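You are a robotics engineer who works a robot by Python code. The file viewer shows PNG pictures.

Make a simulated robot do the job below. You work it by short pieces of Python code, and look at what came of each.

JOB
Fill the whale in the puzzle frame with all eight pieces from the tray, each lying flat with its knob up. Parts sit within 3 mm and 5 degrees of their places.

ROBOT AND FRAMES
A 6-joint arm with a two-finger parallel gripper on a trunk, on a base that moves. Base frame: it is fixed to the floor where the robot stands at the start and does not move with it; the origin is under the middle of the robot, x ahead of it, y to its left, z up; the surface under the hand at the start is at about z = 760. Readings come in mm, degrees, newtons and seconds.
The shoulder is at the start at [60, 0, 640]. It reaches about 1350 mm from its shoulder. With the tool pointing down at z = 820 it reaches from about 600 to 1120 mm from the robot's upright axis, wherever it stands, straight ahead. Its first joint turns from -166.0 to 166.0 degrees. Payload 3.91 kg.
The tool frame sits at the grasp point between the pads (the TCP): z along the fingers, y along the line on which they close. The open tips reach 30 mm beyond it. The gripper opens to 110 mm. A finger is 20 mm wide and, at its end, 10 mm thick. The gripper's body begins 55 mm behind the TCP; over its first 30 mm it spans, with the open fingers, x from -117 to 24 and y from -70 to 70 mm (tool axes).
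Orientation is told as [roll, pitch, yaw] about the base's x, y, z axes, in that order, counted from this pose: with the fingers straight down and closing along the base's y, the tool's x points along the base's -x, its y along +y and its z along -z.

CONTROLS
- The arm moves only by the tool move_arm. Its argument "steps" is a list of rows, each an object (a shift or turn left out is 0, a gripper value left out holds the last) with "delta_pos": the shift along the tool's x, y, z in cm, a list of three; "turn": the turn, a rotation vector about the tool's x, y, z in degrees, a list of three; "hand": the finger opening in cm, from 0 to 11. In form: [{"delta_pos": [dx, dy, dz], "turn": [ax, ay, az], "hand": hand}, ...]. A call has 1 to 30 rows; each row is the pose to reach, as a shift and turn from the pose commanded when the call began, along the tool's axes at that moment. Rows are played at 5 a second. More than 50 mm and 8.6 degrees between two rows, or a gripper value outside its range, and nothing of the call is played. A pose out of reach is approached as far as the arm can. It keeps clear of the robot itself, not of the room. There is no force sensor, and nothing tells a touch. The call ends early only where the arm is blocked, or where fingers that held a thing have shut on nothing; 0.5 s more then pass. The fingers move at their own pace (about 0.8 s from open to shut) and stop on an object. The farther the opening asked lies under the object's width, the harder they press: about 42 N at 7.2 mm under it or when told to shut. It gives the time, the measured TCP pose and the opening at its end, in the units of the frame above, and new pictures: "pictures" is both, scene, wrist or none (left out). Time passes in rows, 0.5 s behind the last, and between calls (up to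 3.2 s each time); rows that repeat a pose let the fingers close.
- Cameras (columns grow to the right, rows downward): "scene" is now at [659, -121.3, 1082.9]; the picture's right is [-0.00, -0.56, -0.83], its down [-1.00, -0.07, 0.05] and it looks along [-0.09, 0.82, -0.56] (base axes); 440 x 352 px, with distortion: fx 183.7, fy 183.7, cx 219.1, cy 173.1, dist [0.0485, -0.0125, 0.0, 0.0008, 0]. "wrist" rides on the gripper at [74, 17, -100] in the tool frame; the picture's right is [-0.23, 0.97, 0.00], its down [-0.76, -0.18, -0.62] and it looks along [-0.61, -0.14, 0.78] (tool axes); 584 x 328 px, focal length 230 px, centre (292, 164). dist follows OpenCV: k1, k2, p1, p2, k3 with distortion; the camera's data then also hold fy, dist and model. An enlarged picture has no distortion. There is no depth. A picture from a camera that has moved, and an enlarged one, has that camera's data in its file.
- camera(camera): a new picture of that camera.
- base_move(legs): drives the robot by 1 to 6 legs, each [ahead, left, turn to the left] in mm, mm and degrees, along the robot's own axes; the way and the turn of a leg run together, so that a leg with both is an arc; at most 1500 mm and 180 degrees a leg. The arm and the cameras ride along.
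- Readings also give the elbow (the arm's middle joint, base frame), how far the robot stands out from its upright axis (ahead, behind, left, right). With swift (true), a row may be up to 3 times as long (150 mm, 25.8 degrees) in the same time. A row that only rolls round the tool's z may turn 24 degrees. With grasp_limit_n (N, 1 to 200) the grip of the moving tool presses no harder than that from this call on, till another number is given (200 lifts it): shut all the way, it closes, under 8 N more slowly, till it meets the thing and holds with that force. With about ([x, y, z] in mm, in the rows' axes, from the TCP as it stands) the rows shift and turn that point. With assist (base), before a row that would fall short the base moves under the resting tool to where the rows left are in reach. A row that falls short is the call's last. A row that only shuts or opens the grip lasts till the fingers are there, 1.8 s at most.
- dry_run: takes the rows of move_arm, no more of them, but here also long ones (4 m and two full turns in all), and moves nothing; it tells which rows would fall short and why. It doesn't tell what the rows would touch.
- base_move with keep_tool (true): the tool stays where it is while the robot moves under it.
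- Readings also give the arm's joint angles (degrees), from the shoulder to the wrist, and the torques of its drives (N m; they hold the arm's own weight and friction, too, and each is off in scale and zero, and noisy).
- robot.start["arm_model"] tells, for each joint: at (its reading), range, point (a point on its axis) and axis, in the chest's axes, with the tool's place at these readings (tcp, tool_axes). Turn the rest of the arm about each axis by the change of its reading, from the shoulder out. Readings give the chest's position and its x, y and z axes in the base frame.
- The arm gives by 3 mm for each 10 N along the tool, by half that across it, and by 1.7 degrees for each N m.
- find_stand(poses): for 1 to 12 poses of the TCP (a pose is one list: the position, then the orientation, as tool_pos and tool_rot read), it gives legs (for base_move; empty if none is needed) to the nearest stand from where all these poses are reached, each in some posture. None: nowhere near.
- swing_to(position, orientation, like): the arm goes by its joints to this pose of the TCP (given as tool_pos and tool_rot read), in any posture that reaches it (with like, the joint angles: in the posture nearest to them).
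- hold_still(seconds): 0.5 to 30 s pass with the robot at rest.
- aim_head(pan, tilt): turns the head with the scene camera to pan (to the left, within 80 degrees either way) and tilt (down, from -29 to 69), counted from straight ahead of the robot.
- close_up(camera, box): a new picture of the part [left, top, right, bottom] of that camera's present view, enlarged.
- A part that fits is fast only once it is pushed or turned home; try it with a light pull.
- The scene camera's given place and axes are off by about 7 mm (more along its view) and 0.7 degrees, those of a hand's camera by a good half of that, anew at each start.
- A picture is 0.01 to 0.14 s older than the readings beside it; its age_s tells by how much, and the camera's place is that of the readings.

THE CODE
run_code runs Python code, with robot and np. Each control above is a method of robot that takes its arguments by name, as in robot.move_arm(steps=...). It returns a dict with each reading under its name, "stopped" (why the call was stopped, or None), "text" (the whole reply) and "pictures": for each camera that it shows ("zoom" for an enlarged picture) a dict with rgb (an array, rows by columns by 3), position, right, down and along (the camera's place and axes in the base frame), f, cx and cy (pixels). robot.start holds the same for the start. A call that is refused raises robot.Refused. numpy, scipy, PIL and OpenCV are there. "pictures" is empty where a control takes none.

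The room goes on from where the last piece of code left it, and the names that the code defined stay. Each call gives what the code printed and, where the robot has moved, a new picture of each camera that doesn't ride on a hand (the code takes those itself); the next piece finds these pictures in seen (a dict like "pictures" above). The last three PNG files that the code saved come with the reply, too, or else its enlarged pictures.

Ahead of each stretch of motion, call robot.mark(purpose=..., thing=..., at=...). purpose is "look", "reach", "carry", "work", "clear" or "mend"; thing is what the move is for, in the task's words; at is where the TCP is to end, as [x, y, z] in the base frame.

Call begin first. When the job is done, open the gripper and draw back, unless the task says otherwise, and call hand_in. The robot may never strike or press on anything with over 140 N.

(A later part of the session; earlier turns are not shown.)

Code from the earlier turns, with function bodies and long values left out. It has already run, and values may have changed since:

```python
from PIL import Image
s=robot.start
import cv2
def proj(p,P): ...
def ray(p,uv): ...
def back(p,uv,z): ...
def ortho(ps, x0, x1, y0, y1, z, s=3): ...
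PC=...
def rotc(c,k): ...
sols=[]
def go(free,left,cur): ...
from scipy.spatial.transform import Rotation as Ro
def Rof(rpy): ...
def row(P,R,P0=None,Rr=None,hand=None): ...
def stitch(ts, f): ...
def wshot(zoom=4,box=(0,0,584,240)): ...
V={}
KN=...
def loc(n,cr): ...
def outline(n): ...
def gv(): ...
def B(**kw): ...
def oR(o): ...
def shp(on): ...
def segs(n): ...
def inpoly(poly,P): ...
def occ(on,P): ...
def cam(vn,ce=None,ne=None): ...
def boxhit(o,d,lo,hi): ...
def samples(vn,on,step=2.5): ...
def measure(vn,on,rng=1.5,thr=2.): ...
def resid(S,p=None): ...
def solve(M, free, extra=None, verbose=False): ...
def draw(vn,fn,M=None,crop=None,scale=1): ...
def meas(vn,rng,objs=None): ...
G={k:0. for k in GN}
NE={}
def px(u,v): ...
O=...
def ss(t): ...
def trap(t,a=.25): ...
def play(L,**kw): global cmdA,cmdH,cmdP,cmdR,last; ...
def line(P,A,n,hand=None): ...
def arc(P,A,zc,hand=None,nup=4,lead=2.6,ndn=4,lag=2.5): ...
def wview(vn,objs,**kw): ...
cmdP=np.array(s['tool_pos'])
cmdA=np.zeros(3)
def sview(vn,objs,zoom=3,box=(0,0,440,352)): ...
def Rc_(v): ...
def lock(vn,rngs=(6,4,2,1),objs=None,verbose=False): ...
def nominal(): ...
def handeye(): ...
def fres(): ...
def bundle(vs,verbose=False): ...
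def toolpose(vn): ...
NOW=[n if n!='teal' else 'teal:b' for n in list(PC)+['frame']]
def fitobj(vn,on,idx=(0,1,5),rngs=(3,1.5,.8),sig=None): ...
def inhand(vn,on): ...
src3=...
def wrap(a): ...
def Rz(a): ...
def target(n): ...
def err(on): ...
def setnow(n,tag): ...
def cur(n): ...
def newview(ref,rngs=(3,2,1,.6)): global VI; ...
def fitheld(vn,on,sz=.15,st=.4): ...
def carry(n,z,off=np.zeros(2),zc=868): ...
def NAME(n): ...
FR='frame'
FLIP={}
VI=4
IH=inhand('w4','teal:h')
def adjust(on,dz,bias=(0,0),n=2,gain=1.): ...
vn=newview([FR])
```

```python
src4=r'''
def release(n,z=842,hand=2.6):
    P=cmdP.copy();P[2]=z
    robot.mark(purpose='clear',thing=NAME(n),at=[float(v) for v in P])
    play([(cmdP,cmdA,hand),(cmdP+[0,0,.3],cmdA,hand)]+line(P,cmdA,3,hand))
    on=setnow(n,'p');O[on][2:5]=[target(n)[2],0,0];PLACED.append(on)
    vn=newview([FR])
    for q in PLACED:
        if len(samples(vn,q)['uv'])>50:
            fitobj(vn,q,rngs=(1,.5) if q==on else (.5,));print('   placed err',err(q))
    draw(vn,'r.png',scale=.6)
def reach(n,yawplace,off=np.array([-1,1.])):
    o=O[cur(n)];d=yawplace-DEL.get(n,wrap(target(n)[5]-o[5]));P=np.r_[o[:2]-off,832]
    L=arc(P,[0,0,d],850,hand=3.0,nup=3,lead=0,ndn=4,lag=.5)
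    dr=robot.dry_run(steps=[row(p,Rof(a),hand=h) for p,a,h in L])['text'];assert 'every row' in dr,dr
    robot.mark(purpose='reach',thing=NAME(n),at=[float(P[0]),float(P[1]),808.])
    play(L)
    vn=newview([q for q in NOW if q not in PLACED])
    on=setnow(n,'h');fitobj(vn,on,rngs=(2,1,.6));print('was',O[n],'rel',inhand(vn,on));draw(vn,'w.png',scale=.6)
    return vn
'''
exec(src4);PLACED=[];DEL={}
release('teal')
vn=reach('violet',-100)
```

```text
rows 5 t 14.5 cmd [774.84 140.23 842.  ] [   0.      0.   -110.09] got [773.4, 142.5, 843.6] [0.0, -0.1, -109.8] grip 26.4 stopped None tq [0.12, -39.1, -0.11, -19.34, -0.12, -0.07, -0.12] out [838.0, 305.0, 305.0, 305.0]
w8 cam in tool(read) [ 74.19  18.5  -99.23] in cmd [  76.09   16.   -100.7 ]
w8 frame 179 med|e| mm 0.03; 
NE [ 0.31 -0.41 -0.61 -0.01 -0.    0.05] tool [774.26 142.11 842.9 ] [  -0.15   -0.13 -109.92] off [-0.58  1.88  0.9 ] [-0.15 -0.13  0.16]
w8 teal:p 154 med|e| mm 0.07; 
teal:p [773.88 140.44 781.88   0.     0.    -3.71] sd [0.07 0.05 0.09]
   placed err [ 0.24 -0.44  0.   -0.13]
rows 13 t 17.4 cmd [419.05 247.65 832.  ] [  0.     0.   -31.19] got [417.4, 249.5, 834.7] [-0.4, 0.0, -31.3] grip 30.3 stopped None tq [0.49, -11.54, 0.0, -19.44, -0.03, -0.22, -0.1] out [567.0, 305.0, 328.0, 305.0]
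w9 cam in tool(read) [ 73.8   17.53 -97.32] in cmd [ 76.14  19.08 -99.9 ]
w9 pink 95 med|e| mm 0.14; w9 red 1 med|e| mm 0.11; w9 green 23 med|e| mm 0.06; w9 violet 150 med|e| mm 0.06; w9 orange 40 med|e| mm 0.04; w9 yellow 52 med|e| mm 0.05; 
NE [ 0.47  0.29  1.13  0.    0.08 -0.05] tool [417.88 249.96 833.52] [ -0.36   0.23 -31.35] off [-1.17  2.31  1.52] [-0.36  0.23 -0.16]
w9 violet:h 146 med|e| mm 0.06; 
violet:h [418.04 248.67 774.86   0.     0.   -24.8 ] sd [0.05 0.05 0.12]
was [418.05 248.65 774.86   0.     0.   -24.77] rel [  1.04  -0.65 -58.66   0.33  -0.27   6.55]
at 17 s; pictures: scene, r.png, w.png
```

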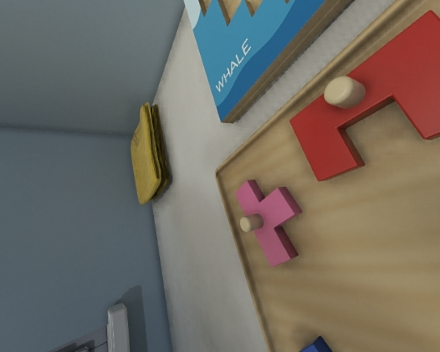

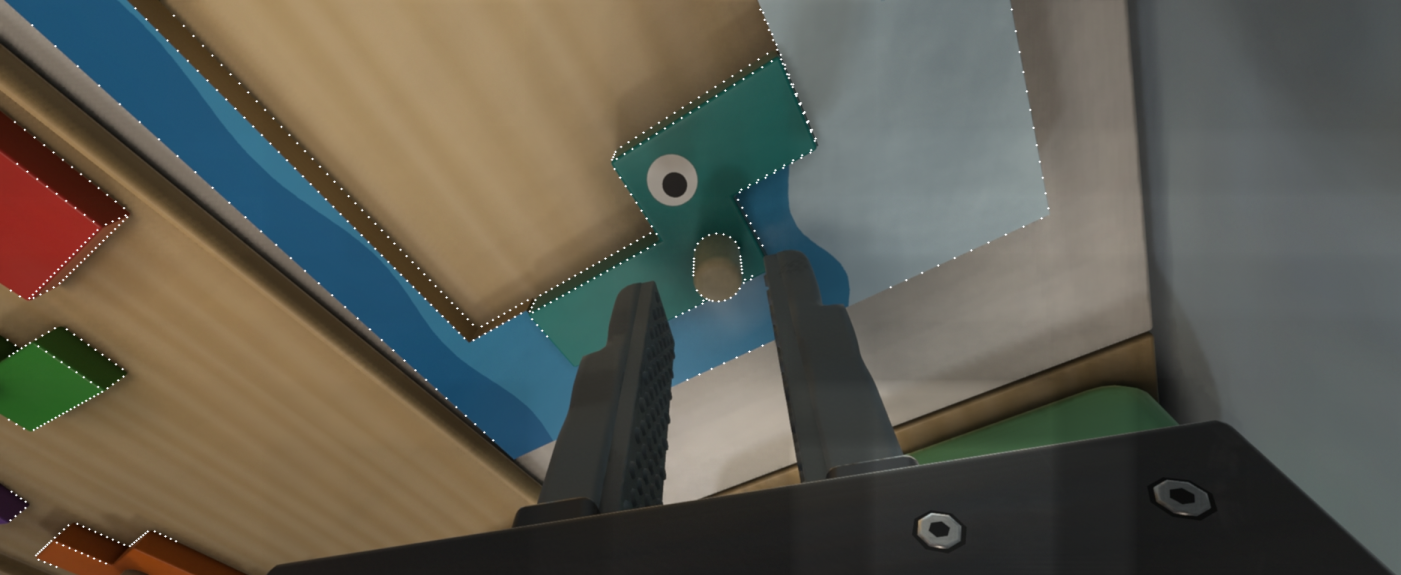

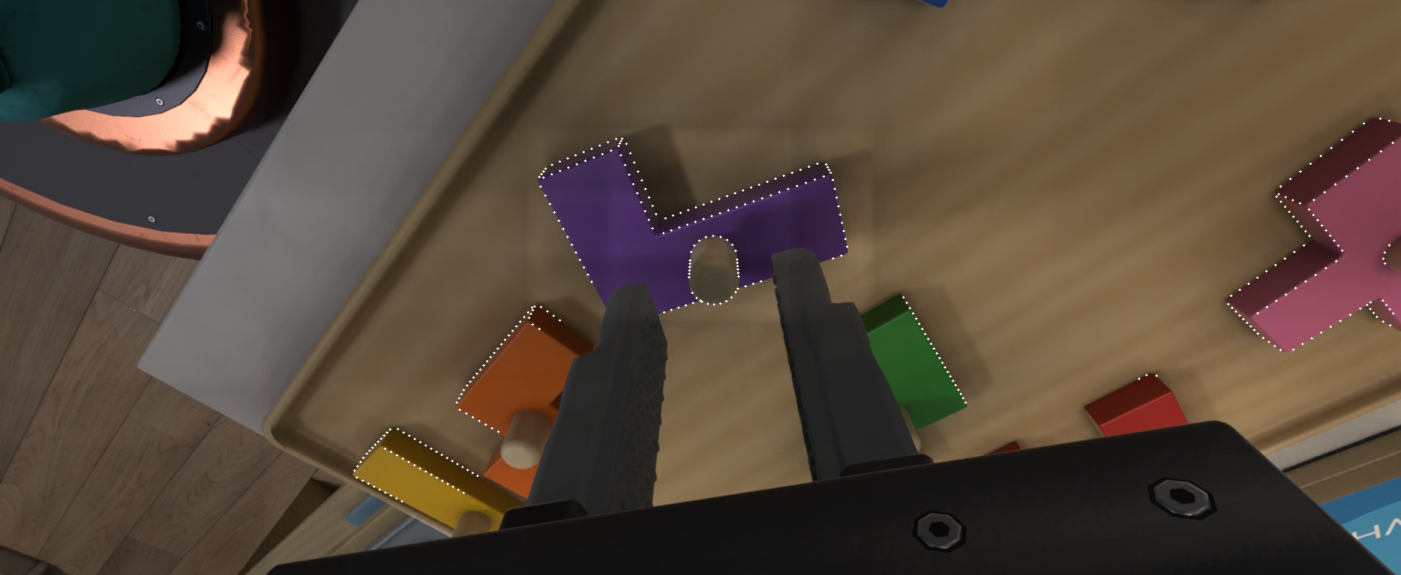

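```python
src5=r'''
def grasp(n,vn):
    global IH
    on=cur(n);o=O[on];tp,ta=toolpose(vn);P=cmdP+(o[:3]+[0,0,32.8]-tp)
    L=[]
    for i in range(1,5):
        Q=cmdP+(P-cmdP)*ss(i/2);Q[2]=cmdP[2]+(P[2]-cmdP[2])*ss(i/4);L.append((Q,cmdA,None))
    L+=[(P,cmdA,2.2),(P,cmdA,0.)]
    play(L)
    vn=newview([q for q in NOW if q not in PLACED])
    fitobj(vn,on,rngs=(2,1,.6));IH=inhand(vn,on);print('IH',IH);draw(vn,'g.png',scale=.6)
    assert 11<last['grip_width']<14 and not last['stopped']
def look(n):
    vn=newview([FR]+PLACED);fitheld(vn,cur(n));draw(vn,'w.png',scale=.75);return vn
'''
exec(src5)
grasp('violet',vn)
carry('violet',828,off=np.array([-.9,.9]),zc=864)
vn=look('violet')
```

```text
rows 6 t 19.7 cmd [419.21 246.35 806.14] [  0.     0.   -31.19] got [417.1, 248.9, 807.3] [-0.1, 0.0, -31.3] grip 12.6 stopped None tq [0.09, -13.22, 0.21, -19.03, -0.09, -0.31, -0.15] out [566.0, 305.0, 327.0, 305.0]
w10 cam in tool(read) [ 72.54  16.35 -98.43] in cmd [ 75.63  17.74 -99.56]
w10 pink 20 med|e| mm 0.07; w10 green 27 med|e| mm 0.36; w10 blue 3 med|e| mm 0.40; w10 violet:h 116 med|e| mm 0.14; w10 orange 74 med|e| mm 0.10; w10 yellow 22 med|e| mm 0.17; 
NE [ 0.31  2.01  0.53 -0.04 -0.04 -0.22] tool [417.86 248.85 806.94] [ -0.23  -0.08 -31.64] off [-1.35  2.49  0.8 ] [-0.23 -0.08 -0.46]
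w10 violet:h 118 med|e| mm 0.08; 
violet:h [417.91 248.58 774.86   0.     0.   -25.16] sd [0.06 0.06 0.13]
IH [  0.14  -0.08 -32.07   0.24   0.05   6.48]
[724.32 169.36 828.  ] -100.063453202898 16
rows 16 t 23.4 cmd [724.32 169.36 828.  ] [   0.      0.   -100.06] got [721.8, 170.6, 830.6] [-0.1, 0.0, -100.0] grip 12.6 stopped None tq [0.17, -35.15, 0.05, -19.78, -0.14, -0.09, -0.25] out [798.0, 305.0, 305.0, 305.0]
w11 cam in tool(read) [ 73.99  18.06 -97.83] in cmd [  74.79   15.45 -100.4 ]
w11 frame 113 med|e| mm 0.02; w11 teal:p 120 med|e| mm 0.08; 
NE [ 1.19  0.6  -0.37  0.03  0.07  0.02] tool [723.44 170.87 828.85] [ -0.26  -0.1  -99.9 ] off [-0.88  1.51  0.85] [-0.26 -0.1   0.17]
w11 violet:h 122 med|e| mm 0.08; 
violet:h [723.34 170.68 796.94  -0.18   0.27 -93.42] inhand change [ 0.    0.16  0.16 -0.14  0.29 -0.01] ERR(frame x,y,z,yaw) [-0.02  0.55 15.05  0.16]
at 23 s; pictures: scene, g.png, w.png
```

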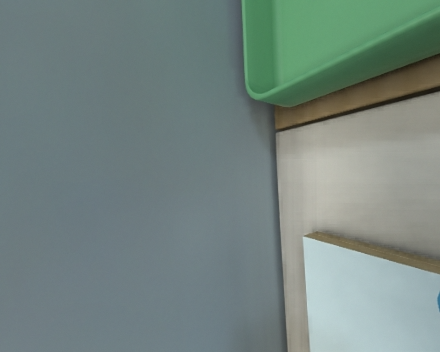

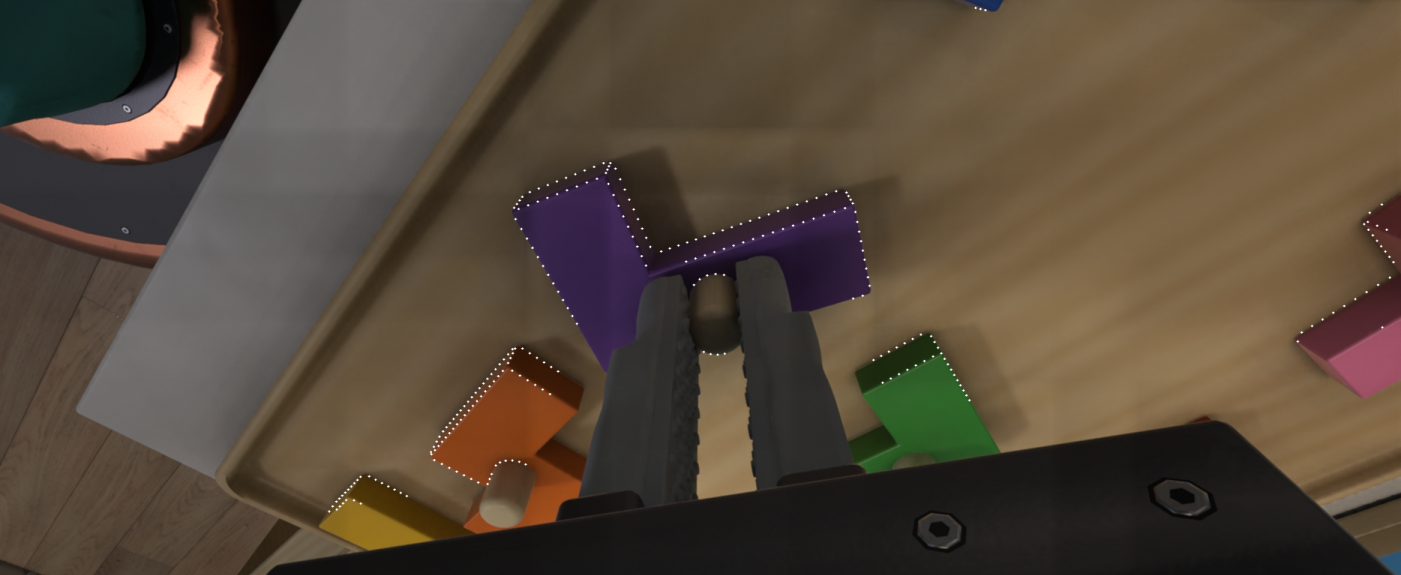

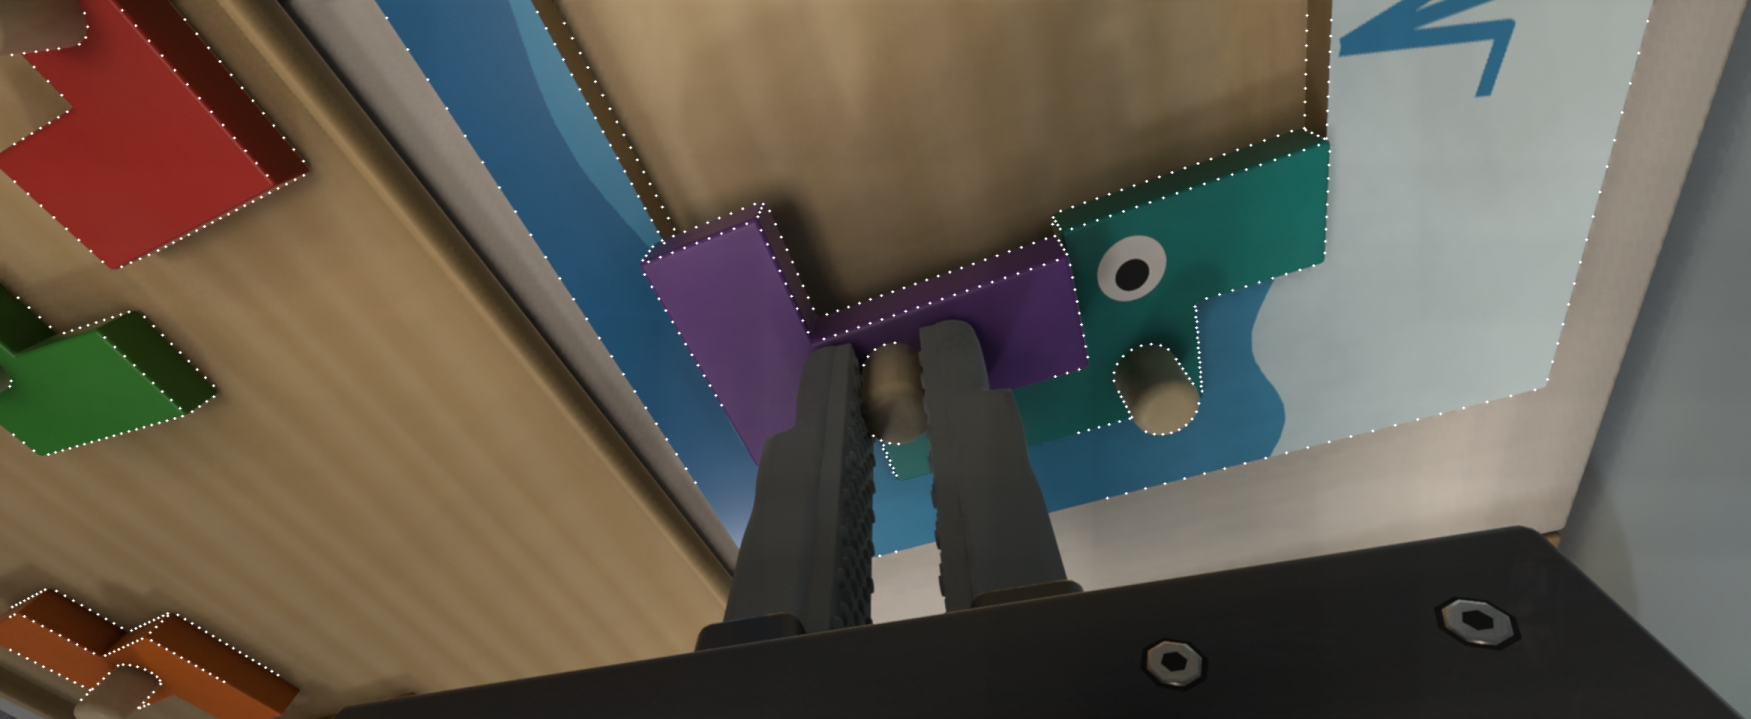

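```python
src6=r'''
def joint(vn,on,objs,rngs=(2,1,.6)):
    for rng in rngs:
        solve(meas(vn,rng,objs),[([(NE[vn],i)],0,.8 if i<3 else .15) for i in range(6)]+[([(O[on],i)],None,3) for i in (0,1,5)],verbose=rng==rngs[-1])
    print(on,O[on],'NE',NE[vn])
'''
exec(src6)
src5=src5.replace("fitobj(vn,on,rngs=(2,1,.6));IH","joint(vn,on,[q for q in NOW if q not in PLACED]);IH");exec(src5)
joint('w10','violet:h',[q for q in NOW if q not in PLACED]) if not O['violet:h'].__setitem__(slice(None),O['violet']) else None
IH=inhand('w10','violet:h');print(IH)
fitheld('w11','violet:h')
e=err('violet:h');assert np.abs(e[:2]).max()<1.2
play(adjust('violet:h',-e[2]-.2,bias=(-.05,-.1),n=5))
vn=look('violet')
```

```text
w10 pink 24 med|e| mm 0.08; w10 green 25 med|e| mm 0.06; w10 blue 3 med|e| mm 0.12; w10 violet:h 117 med|e| mm 0.06; w10 orange 76 med|e| mm 0.08; w10 yellow 23 med|e| mm 0.10; 
violet:h [417.64 248.2  774.86   0.     0.   -25.05] NE [ 0.    1.51  0.42  0.08 -0.12 -0.05]
[  0.1   -0.04 -31.96   0.1    0.08   6.43]
w11 violet:h 122 med|e| mm 0.08; 
violet:h [723.39 170.71 797.03  -0.27   0.26 -93.44] inhand change [ 0.    0.16  0.14 -0.09  0.25  0.03] ERR(frame x,y,z,yaw) [ 0.03  0.58 15.15  0.15]
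rows 5 t 24.6 cmd [724.2  168.69 812.65] [   0.      0.   -100.21] got [722.3, 169.7, 814.8] [-0.3, -0.1, -100.2] grip 12.6 stopped None tq [-0.32, -36.16, 0.11, -18.28, -0.21, -0.08, -0.14] out [798.0, 305.0, 305.0, 305.0]
w12 cam in tool(read) [ 74.47  17.35 -97.92] in cmd [ 75.31  15.81 -99.85]
w12 frame 110 med|e| mm 0.02; w12 teal:p 116 med|e| mm 0.06; 
NE [ 1.57 -0.44  0.52 -0.03  0.07  0.07] tool [723.58 169.85 813.83] [  -0.31   -0.15 -100.37] off [-0.61  1.17  1.18] [-0.31 -0.15 -0.17]
w12 violet:h 121 med|e| mm 0.06; 
violet:h [723.47 169.67 782.02  -0.31   0.15 -93.96] inhand change [ 0.02  0.13  0.14 -0.08  0.18 -0.01] ERR(frame x,y,z,yaw) [ 0.18 -0.45  0.13 -0.38]
at 25 s; pictures: scene, w.png
```

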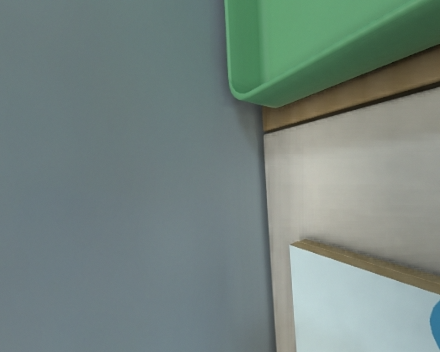

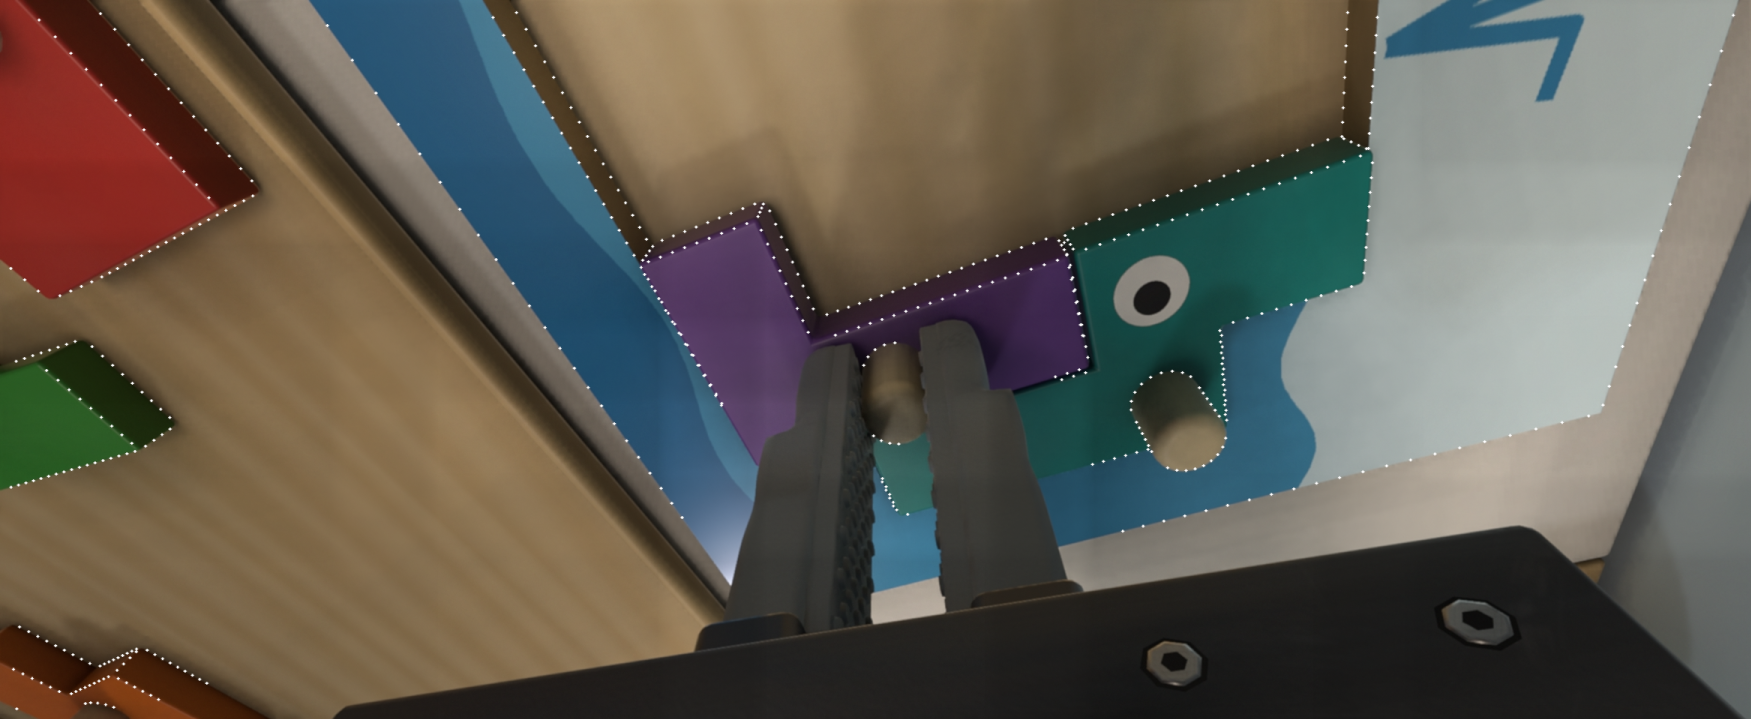

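```python
release('violet')
xs=np.arange(380,561,15.);ys=np.arange(30,-91,-15.);zs=np.arange(760,921,4.)
Pg=np.stack(np.meshgrid(xs,ys,zs,indexing='ij'),-1);alive=np.ones(Pg.shape[:3],bool)
for p in [cam(k) for k in('w0','w1','w2','w3')]+[s['pictures']['scene']]:
    hsv=cv2.cvtColor(p['rgb'],cv2.COLOR_RGB2HSV)
    maybe=((hsv[...,1]>150)&(hsv[...,0]>15)&(hsv[...,0]<35))|(hsv[...,2]<75)
    maybe=cv2.dilate(maybe.astype(np.uint8),np.ones((9,9),np.uint8))>0
    uv=proj(p,Pg).astype(int);h,w=maybe.shape
    ins=(uv[...,0]>=0)&(uv[...,0]<w)&(uv[...,1]>=0)&(uv[...,1]<h)&((Pg-p['position'])@p['along']>20)
    alive&=~(ins&~maybe[uv[...,1].clip(0,h-1),uv[...,0].clip(0,w-1)])
print(ys);print(np.c_[xs,(alive*zs).max(2)])
```

```text
rows 5 t 26.4 cmd [724.2  168.69 842.  ] [   0.      0.   -100.21] got [722.0, 170.8, 842.5] [-0.3, -0.1, -100.2] grip 26.7 stopped None tq [-0.04, -35.7, 0.84, -19.82, -0.12, -0.02, -0.1] out [797.0, 305.0, 305.0, 305.0]
w13 cam in tool(read) [ 71.06  17.56 -97.62] in cmd [ 72.92  15.53 -97.9 ]
w13 frame 128 med|e| mm 0.02; 
NE [ 1.26  2.44  1.7   0.05 -0.    0.02] tool [722.63 170.3  842.49] [  -0.25   -0.12 -100.36] off [-1.57  1.61  0.49] [-0.25 -0.12 -0.16]
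w13 teal:p 136 med|e| mm 0.06; 
teal:p [773.81 140.37 781.88   0.     0.    -3.71] sd [0.05 0.06 0.1 ]
   placed err [ 0.17 -0.52  0.   -0.13]
w13 violet:p 150 med|e| mm 0.07; 
violet:p [723.37 169.58 781.88   0.     0.   -93.86] sd [0.05 0.05 0.12]
   placed err [ 0.08 -0.55  0.   -0.28]
[ 30.  15.   0. -15. -30. -45. -60. -75. -90.]
[[380. 920. 920. 920. 920. 920. 920. 920. 920. 920.]
 [395. 920. 920. 920. 920. 920. 920. 920. 920. 920.]
 [410. 920. 920. 920. 920. 920. 920. 920. 920. 920.]
 [425. 920. 920. 920. 920. 920. 920. 920. 920. 920.]
 [440. 920. 920. 920. 920. 920. 920. 920. 920. 920.]
 [455. 920. 920. 920. 920. 920. 920. 920. 920. 920.]
 [470. 884. 888. 892. 820. 920. 920. 920. 920. 920.]
 [485. 884. 888. 916. 868. 916. 908. 900. 920. 920.]
 [500. 904. 920. 920. 880. 904. 896. 920. 920. 920.]
 [515. 916. 920. 920. 916. 900. 920. 920. 920. 920.]
 [530. 912. 920. 920. 920. 908. 920. 920. 904. 920.]
 [545. 920. 920. 920. 860. 856. 904. 900. 896. 916.]
 [560. 860. 824. 920. 832. 884. 904. 900. 920. 904.]]
at 26 s; pictures: scene, r.png
```

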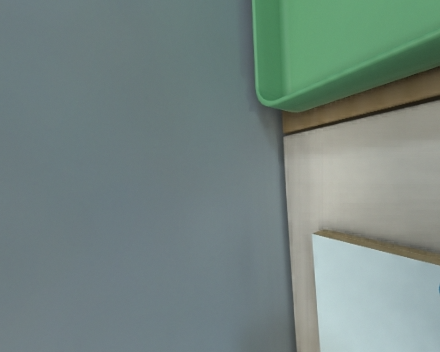

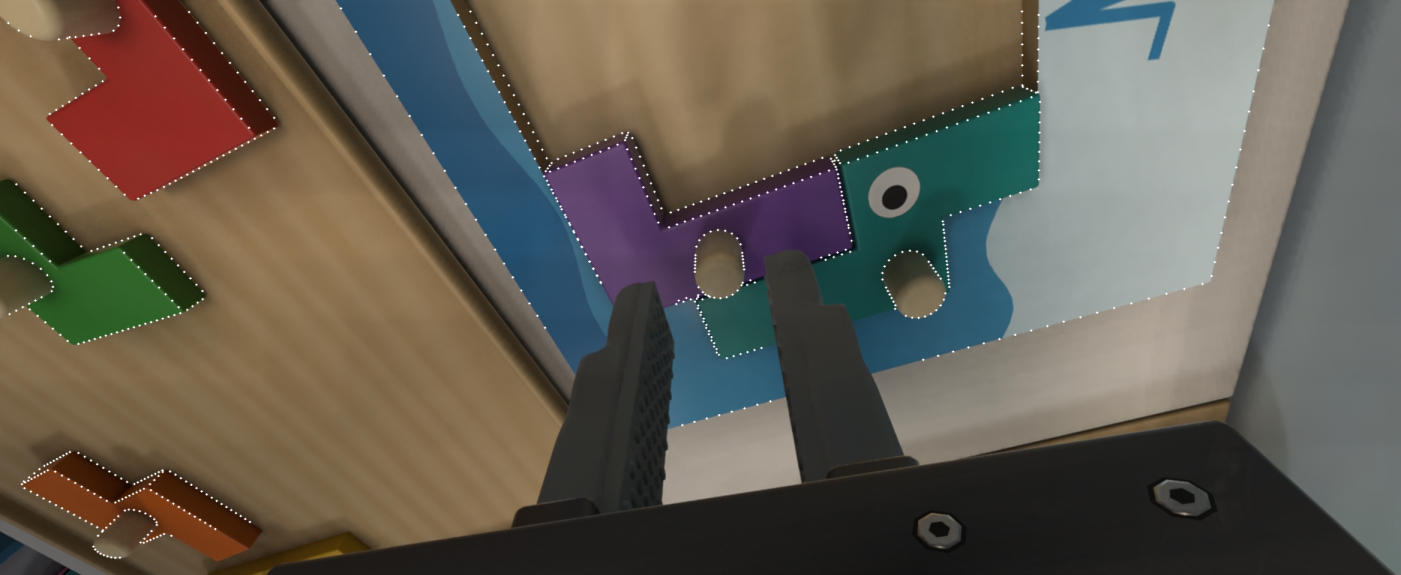

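```python
rows_=[]
for z in (780,805,830):
    rows_.append(np.hstack([ortho([p],400,620,-120,50,z,2) for p in (s['pictures']['scene'],cam('w0'),cam('w1'),cam('w2'))]))
Image.fromarray(np.vstack(rows_)).save('c.png')
```

```text
at 26 s; pictures: c.png
```

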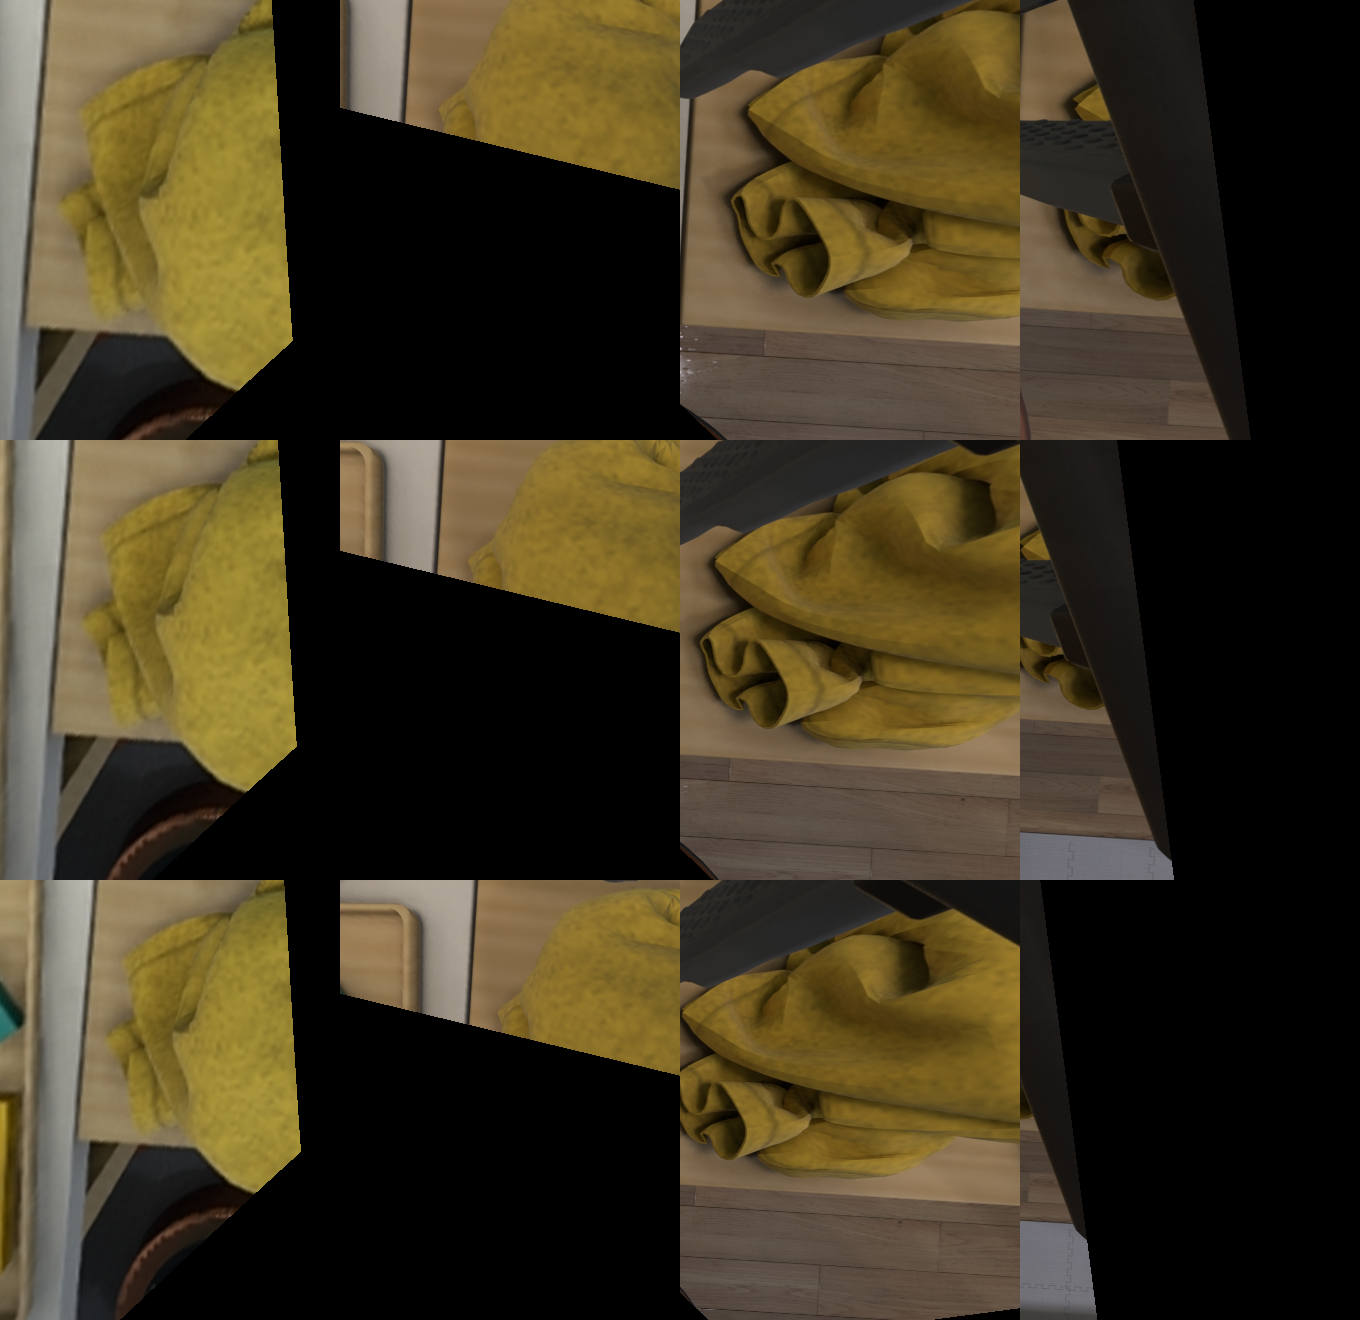

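```python
hs=np.array([(82,105),(90,160),(110,215),(140,290),(160,330),(200,370),(240,390)],float)
tt=np.linspace(0,len(hs)-1,300);hs=np.c_[np.interp(tt,range(7),hs[:,0]),np.interp(tt,range(7),hs[:,1])]
Ps=np.c_[620-hs[:,1]/2,50-hs[:,0]/2,np.full(300,780.)];c0=s['pictures']['scene']['position'];p=cam('w1')
for uv in [(697,400),(620,398),(540,412),(470,440),(400,480),(330,530),(280,570),(258,600)]:
    d=ray(p,np.array(uv)/.75);nn=np.cross(Ps-c0,d);ds=np.abs(nn@(p['position']-c0))/np.linalg.norm(nn,axis=1);i=ds.argmin()
    t=np.linalg.lstsq(np.c_[d,-(Ps[i]-c0)],c0-p['position'],rcond=None)[0];print(uv,p['position']+t[0]*d,round(ds[i],1))
```

```text
(697, 400) [566.36  13.28 771.51] 1.6
(620, 398) [542.28   2.26 786.38] 0.1
(540, 412) [523.63 -12.87 801.29] 0.0
(470, 440) [511.88 -26.88 817.49] 0.1
(400, 480) [503.45 -41.05 835.31] 0.1
(330, 530) [497.42 -57.71 851.97] 0.0
(280, 570) [493.9  -72.76 861.99] 0.0
(258, 600) [494.48 -82.35 868.15] 0.1
at 26 s; pictures: none, as the robot has not moved
```

```python
vn=reach('yellow',-92,off=np.array([-1.2,1.5]))
```

```text
rows 10 t 28.9 cmd [435.1   84.35 832.  ] [  0.     0.   -90.05] got [433.8, 84.5, 833.2] [0.1, 0.2, -90.1] grip 30.5 stopped None tq [-0.37, -7.34, 0.05, -19.76, -0.1, -0.05, -0.06] out [526.0, 305.0, 305.0, 305.0]
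w14 cam in tool(read) [ 73.68  18.74 -99.01] in cmd [  73.46   17.34 -100.5 ]
w14 orange 57 med|e| mm 0.05; w14 yellow 148 med|e| mm 0.07; 
NE [ 0.26  1.12  0.07  0.01 -0.11  0.02] tool [435.02  85.32 832.92] [  0.07   0.21 -90.11] off [-0.08  0.97  0.92] [ 0.07  0.21 -0.07]
w14 yellow:h 148 med|e| mm 0.05; 
yellow:h [433.92  85.87 774.86   0.     0.    -1.66] sd [0.05 0.05 0.09]
was [433.9   85.85 774.86   0.     0.    -1.63] rel [ -0.33  -1.17 -58.06  -0.22   0.06  88.45]
at 29 s; pictures: scene, w.png
```

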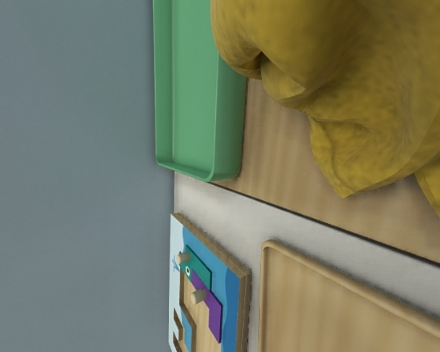

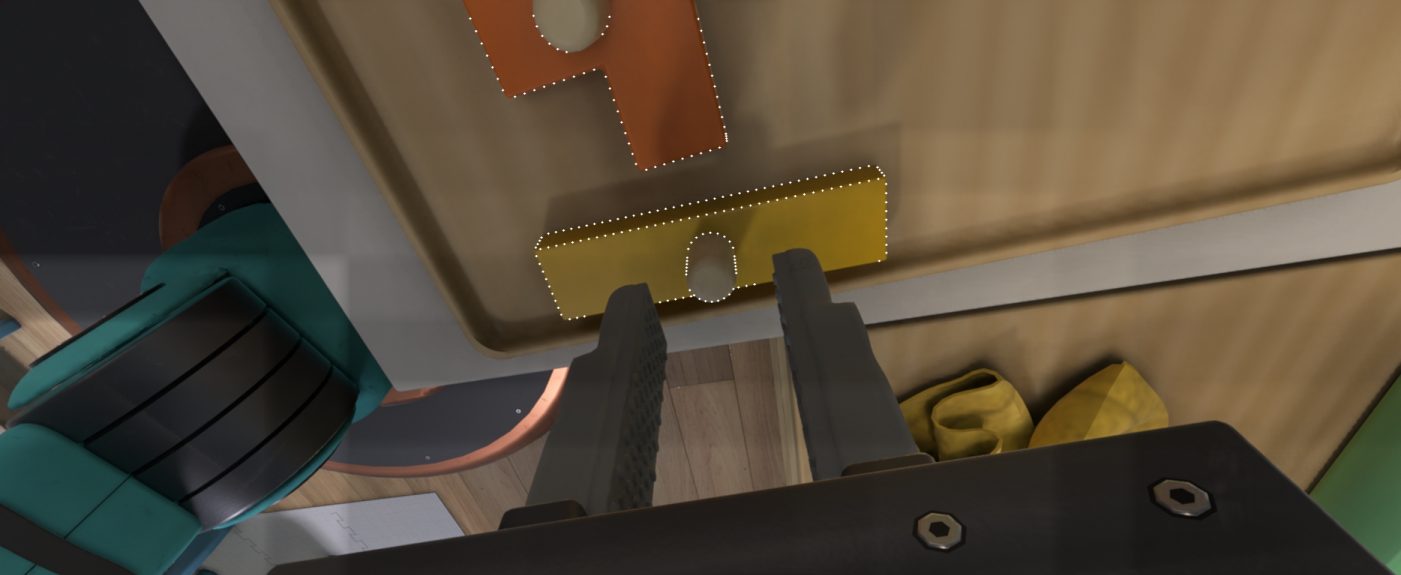

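```python
grasp('yellow',vn)
carry('yellow',828,off=np.array([-.7,1.1]),zc=864)
vn=look('yellow')
```

```text
rows 6 t 31.0 cmd [434.    84.9  806.74] [  0.     0.   -90.05] got [430.9, 85.7, 808.2] [0.0, 0.2, -90.1] grip 12.2 stopped None tq [-0.58, -6.41, 0.42, -19.12, -0.16, -0.01, -0.11] out [524.0, 305.0, 305.0, 305.0]
w15 cam in tool(read) [ 73.48  18.77 -99.24] in cmd [  73.92   15.74 -100.96]
w15 orange 53 med|e| mm 0.15; w15 yellow:h 125 med|e| mm 0.16; 
NE [-0.31  0.65 -0.25  0.01 -2.28  1.02] tool [431.8   85.94 807.78] [  2.18   0.26 -88.99] off [-2.19  1.05  1.04] [2.18 0.26 1.06]
w15 orange 62 med|e| mm 0.03; w15 yellow:h 123 med|e| mm 0.05; 
yellow:h [432.23  86.01 774.86   0.     0.    -1.59] NE [ 0.24  0.51 -0.67  0.06 -0.01 -0.01]
IH [ -0.04  -0.05 -32.45  -0.32  -0.11  88.44]
[764.68 192.55 828.  ] -92.02083331596654 16
rows 16 t 34.7 cmd [764.68 192.55 828.  ] [  0.     0.   -92.02] got [763.1, 194.5, 830.2] [-0.3, 0.3, -92.0] grip 12.2 stopped None tq [-0.25, -39.06, 0.18, -20.03, -0.24, -0.13, -0.14] out [852.0, 305.0, 305.0, 305.0]
w16 cam in tool(read) [ 72.98  17.27 -98.51] in cmd [  74.37   16.1  -101.  ]
w16 frame 131 med|e| mm 0.03; w16 teal:p 16 med|e| mm 0.01; w16 violet:p 55 med|e| mm 0.03; 
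NE [ 1.3   0.82 -0.74  0.09 -0.01  0.01] tool [764.11 193.99 828.81] [ -0.29   0.2  -92.  ] off [-0.58  1.44  0.81] [-0.29  0.2   0.02]
w16 yellow:h 121 med|e| mm 0.05; 
yellow:h [763.9  194.21 796.42  -0.11   0.19  -3.58] inhand change [-0.06 -0.    0.06  0.02  0.   -0.02] ERR(frame x,y,z,yaw) [-0.07  0.52 14.54  0.  ]
at 35 s; pictures: scene, g.png, w.png
```

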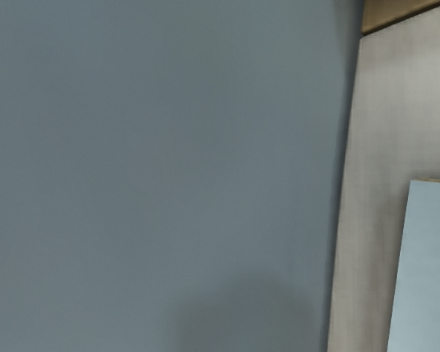

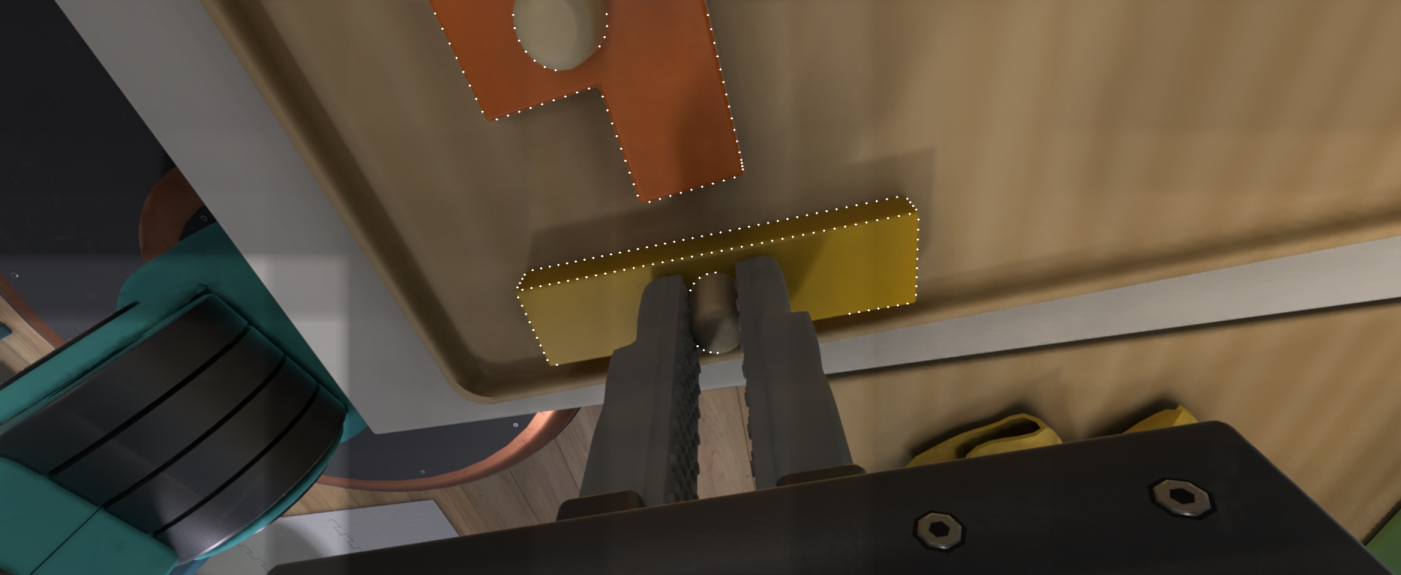

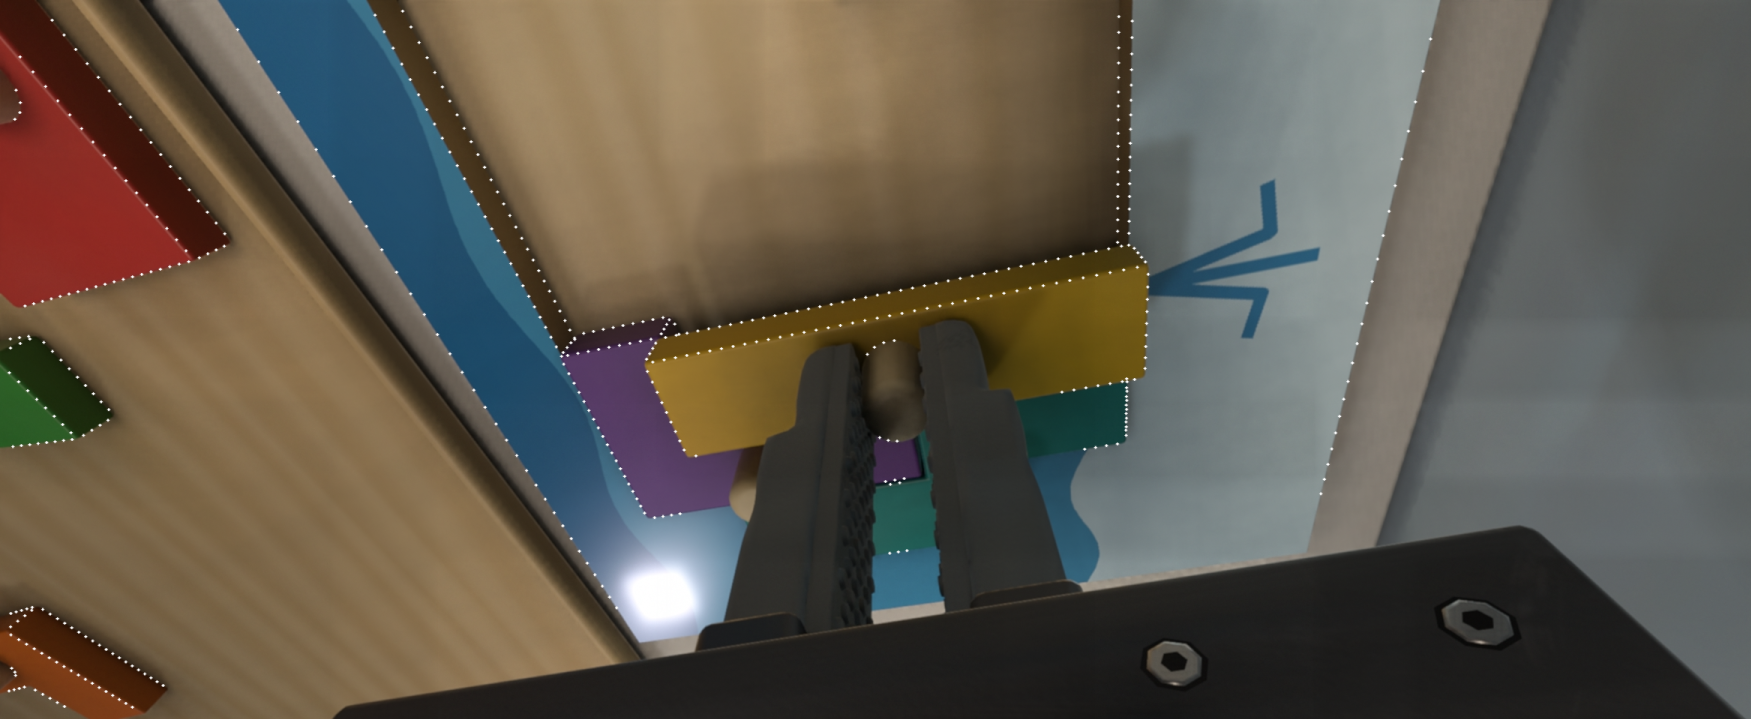

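```python
def insert(n,bias):
    on=cur(n);e=err(on);assert np.abs(e[:2]).max()<1.6 and abs(e[3])<1
    play(adjust(on,-e[2]-.2,bias=bias,n=5 if e[2]>12 else 4));return look(n)
vn=insert('yellow',(-.15,-.15))
```

```text
rows 5 t 36.0 cmd [764.56 191.88 813.26] [  0.     0.   -92.02] got [762.5, 192.5, 816.3] [-0.3, 0.3, -92.0] grip 12.2 stopped None tq [-0.3, -39.82, 0.25, -19.25, -0.23, -0.12, -0.11] out [851.0, 305.0, 305.0, 305.0]
w17 cam in tool(read) [ 74.48  17.52 -97.3 ] in cmd [  74.52   15.92 -100.64]
w17 frame 124 med|e| mm 0.02; w17 teal:p 12 med|e| mm 0.01; w17 violet:p 53 med|e| mm 0.03; 
NE [ 1.25  0.24  0.62 -0.04 -0.07  0.06] tool [763.6  193.16 814.92] [ -0.28   0.2  -92.01] off [-0.96  1.28  1.66] [-0.28  0.2   0.01]
w17 yellow:h 124 med|e| mm 0.12; 
yellow:h [763.62 193.38 782.7   -0.12   0.29  -3.65] inhand change [-0.07  0.22  0.24  0.01  0.12 -0.08] ERR(frame x,y,z,yaw) [-0.29 -0.33  0.82 -0.07]
at 36 s; pictures: scene, w.png
```

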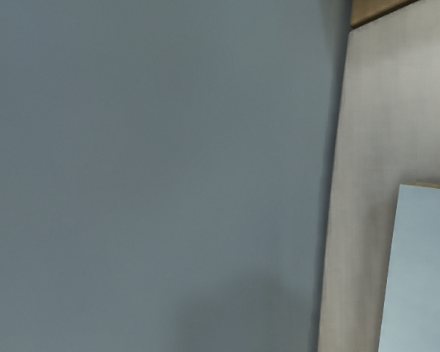

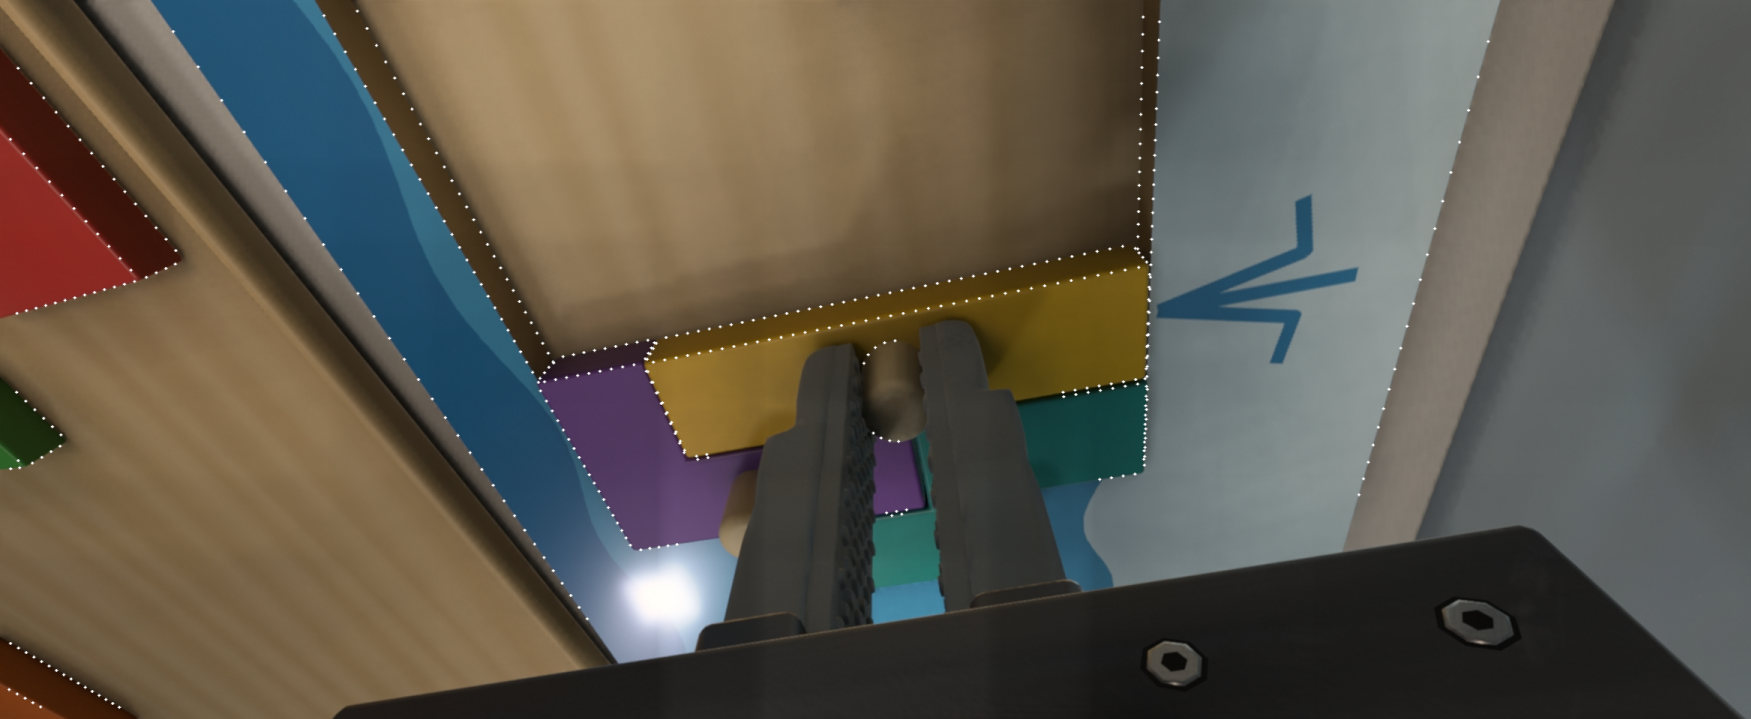

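```python
src4=src4.replace("play([(cmdP,cmdA,hand),(cmdP+[0,0,.3],cmdA,hand)]+line(P,cmdA,3,hand))",
"ez=err(cur(n))[2];assert ez<1.5;Q=cmdP-[0,0,ez if ez>.45 else 0]\n    play(([(Q,cmdA,None)] if ez>.45 else [])+[(Q,cmdA,hand),(Q+[0,0,.3],cmdA,hand)]+line(P,cmdA,3,hand))")
exec(src4)
release('yellow')
vn=reach('blue',86.4,off=np.array([-1.2,2.]))
```

```text
rows 6 t 37.9 cmd [764.56 191.88 842.  ] [  0.     0.   -92.02] got [763.8, 192.0, 843.0] [-0.3, 0.2, -92.0] grip 26.0 stopped None tq [-0.29, -39.46, -0.35, -20.3, -0.09, 0.05, -0.08] out [851.0, 305.0, 305.0, 305.0]
w18 cam in tool(read) [ 75.29  16.58 -98.63] in cmd [ 75.04  16.3  -99.8 ]
w18 frame 141 med|e| mm 0.04; 
NE [ 0.89 -0.06  0.12  0.13  0.    0.08] tool [763.64 192.95 842.62] [ -0.34   0.13 -92.  ] off [-0.92  1.07  0.62] [-0.34  0.13  0.02]
w18 teal:p 50 med|e| mm 0.04; 
teal:p [773.83 140.93 781.88   0.     0.    -3.85] sd [0.12 0.15 0.27]
   placed err [ 0.15  0.05  0.   -0.27]
w18 violet:p 75 med|e| mm 0.25; 
violet:p [723.17 169.7  781.88   0.     0.   -94.57] sd [0.1  0.12 0.2 ]
   placed err [-0.13 -0.45  0.   -0.99]
w18 yellow:p 153 med|e| mm 0.07; 
yellow:p [763.34 193.85 781.88   0.     0.    -3.6 ] sd [0.06 0.05 0.09]
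   placed err [-0.6   0.13  0.   -0.02]
rows 13 t 41.0 cmd [406.19 367.87 832.  ] [  0.     0.   -62.28] got [403.1, 370.2, 832.3] [-0.1, -0.2, -62.2] grip 30.3 stopped None tq [-0.44, -17.72, 0.11, -20.31, -0.16, 0.03, -0.11] out [541.0, 305.0, 469.0, 305.0]
w19 cam in tool(read) [ 73.53  19.67 -97.09] in cmd [ 77.4  18.1 -97.1]
w19 pink 164 med|e| mm 0.10; w19 blue 165 med|e| mm 0.06; 
NE [-0.18  0.74  1.46 -0.    0.12  0.05] tool [404.66 371.44 831.44] [ -0.24  -0.14 -62.41] off [-1.53  3.57 -0.56] [-0.24 -0.14 -0.13]
w19 blue:h 165 med|e| mm 0.06; 
blue:h [404.99 369.85 774.86   0.     0.    27.83] sd [0.05 0.06 0.08]
was [404.99 369.87 774.86   0.     0.    27.74] rel [  1.43  -0.2  -56.58   0.13  -0.24  90.24]
at 41 s; pictures: scene, r.png, w.png
```

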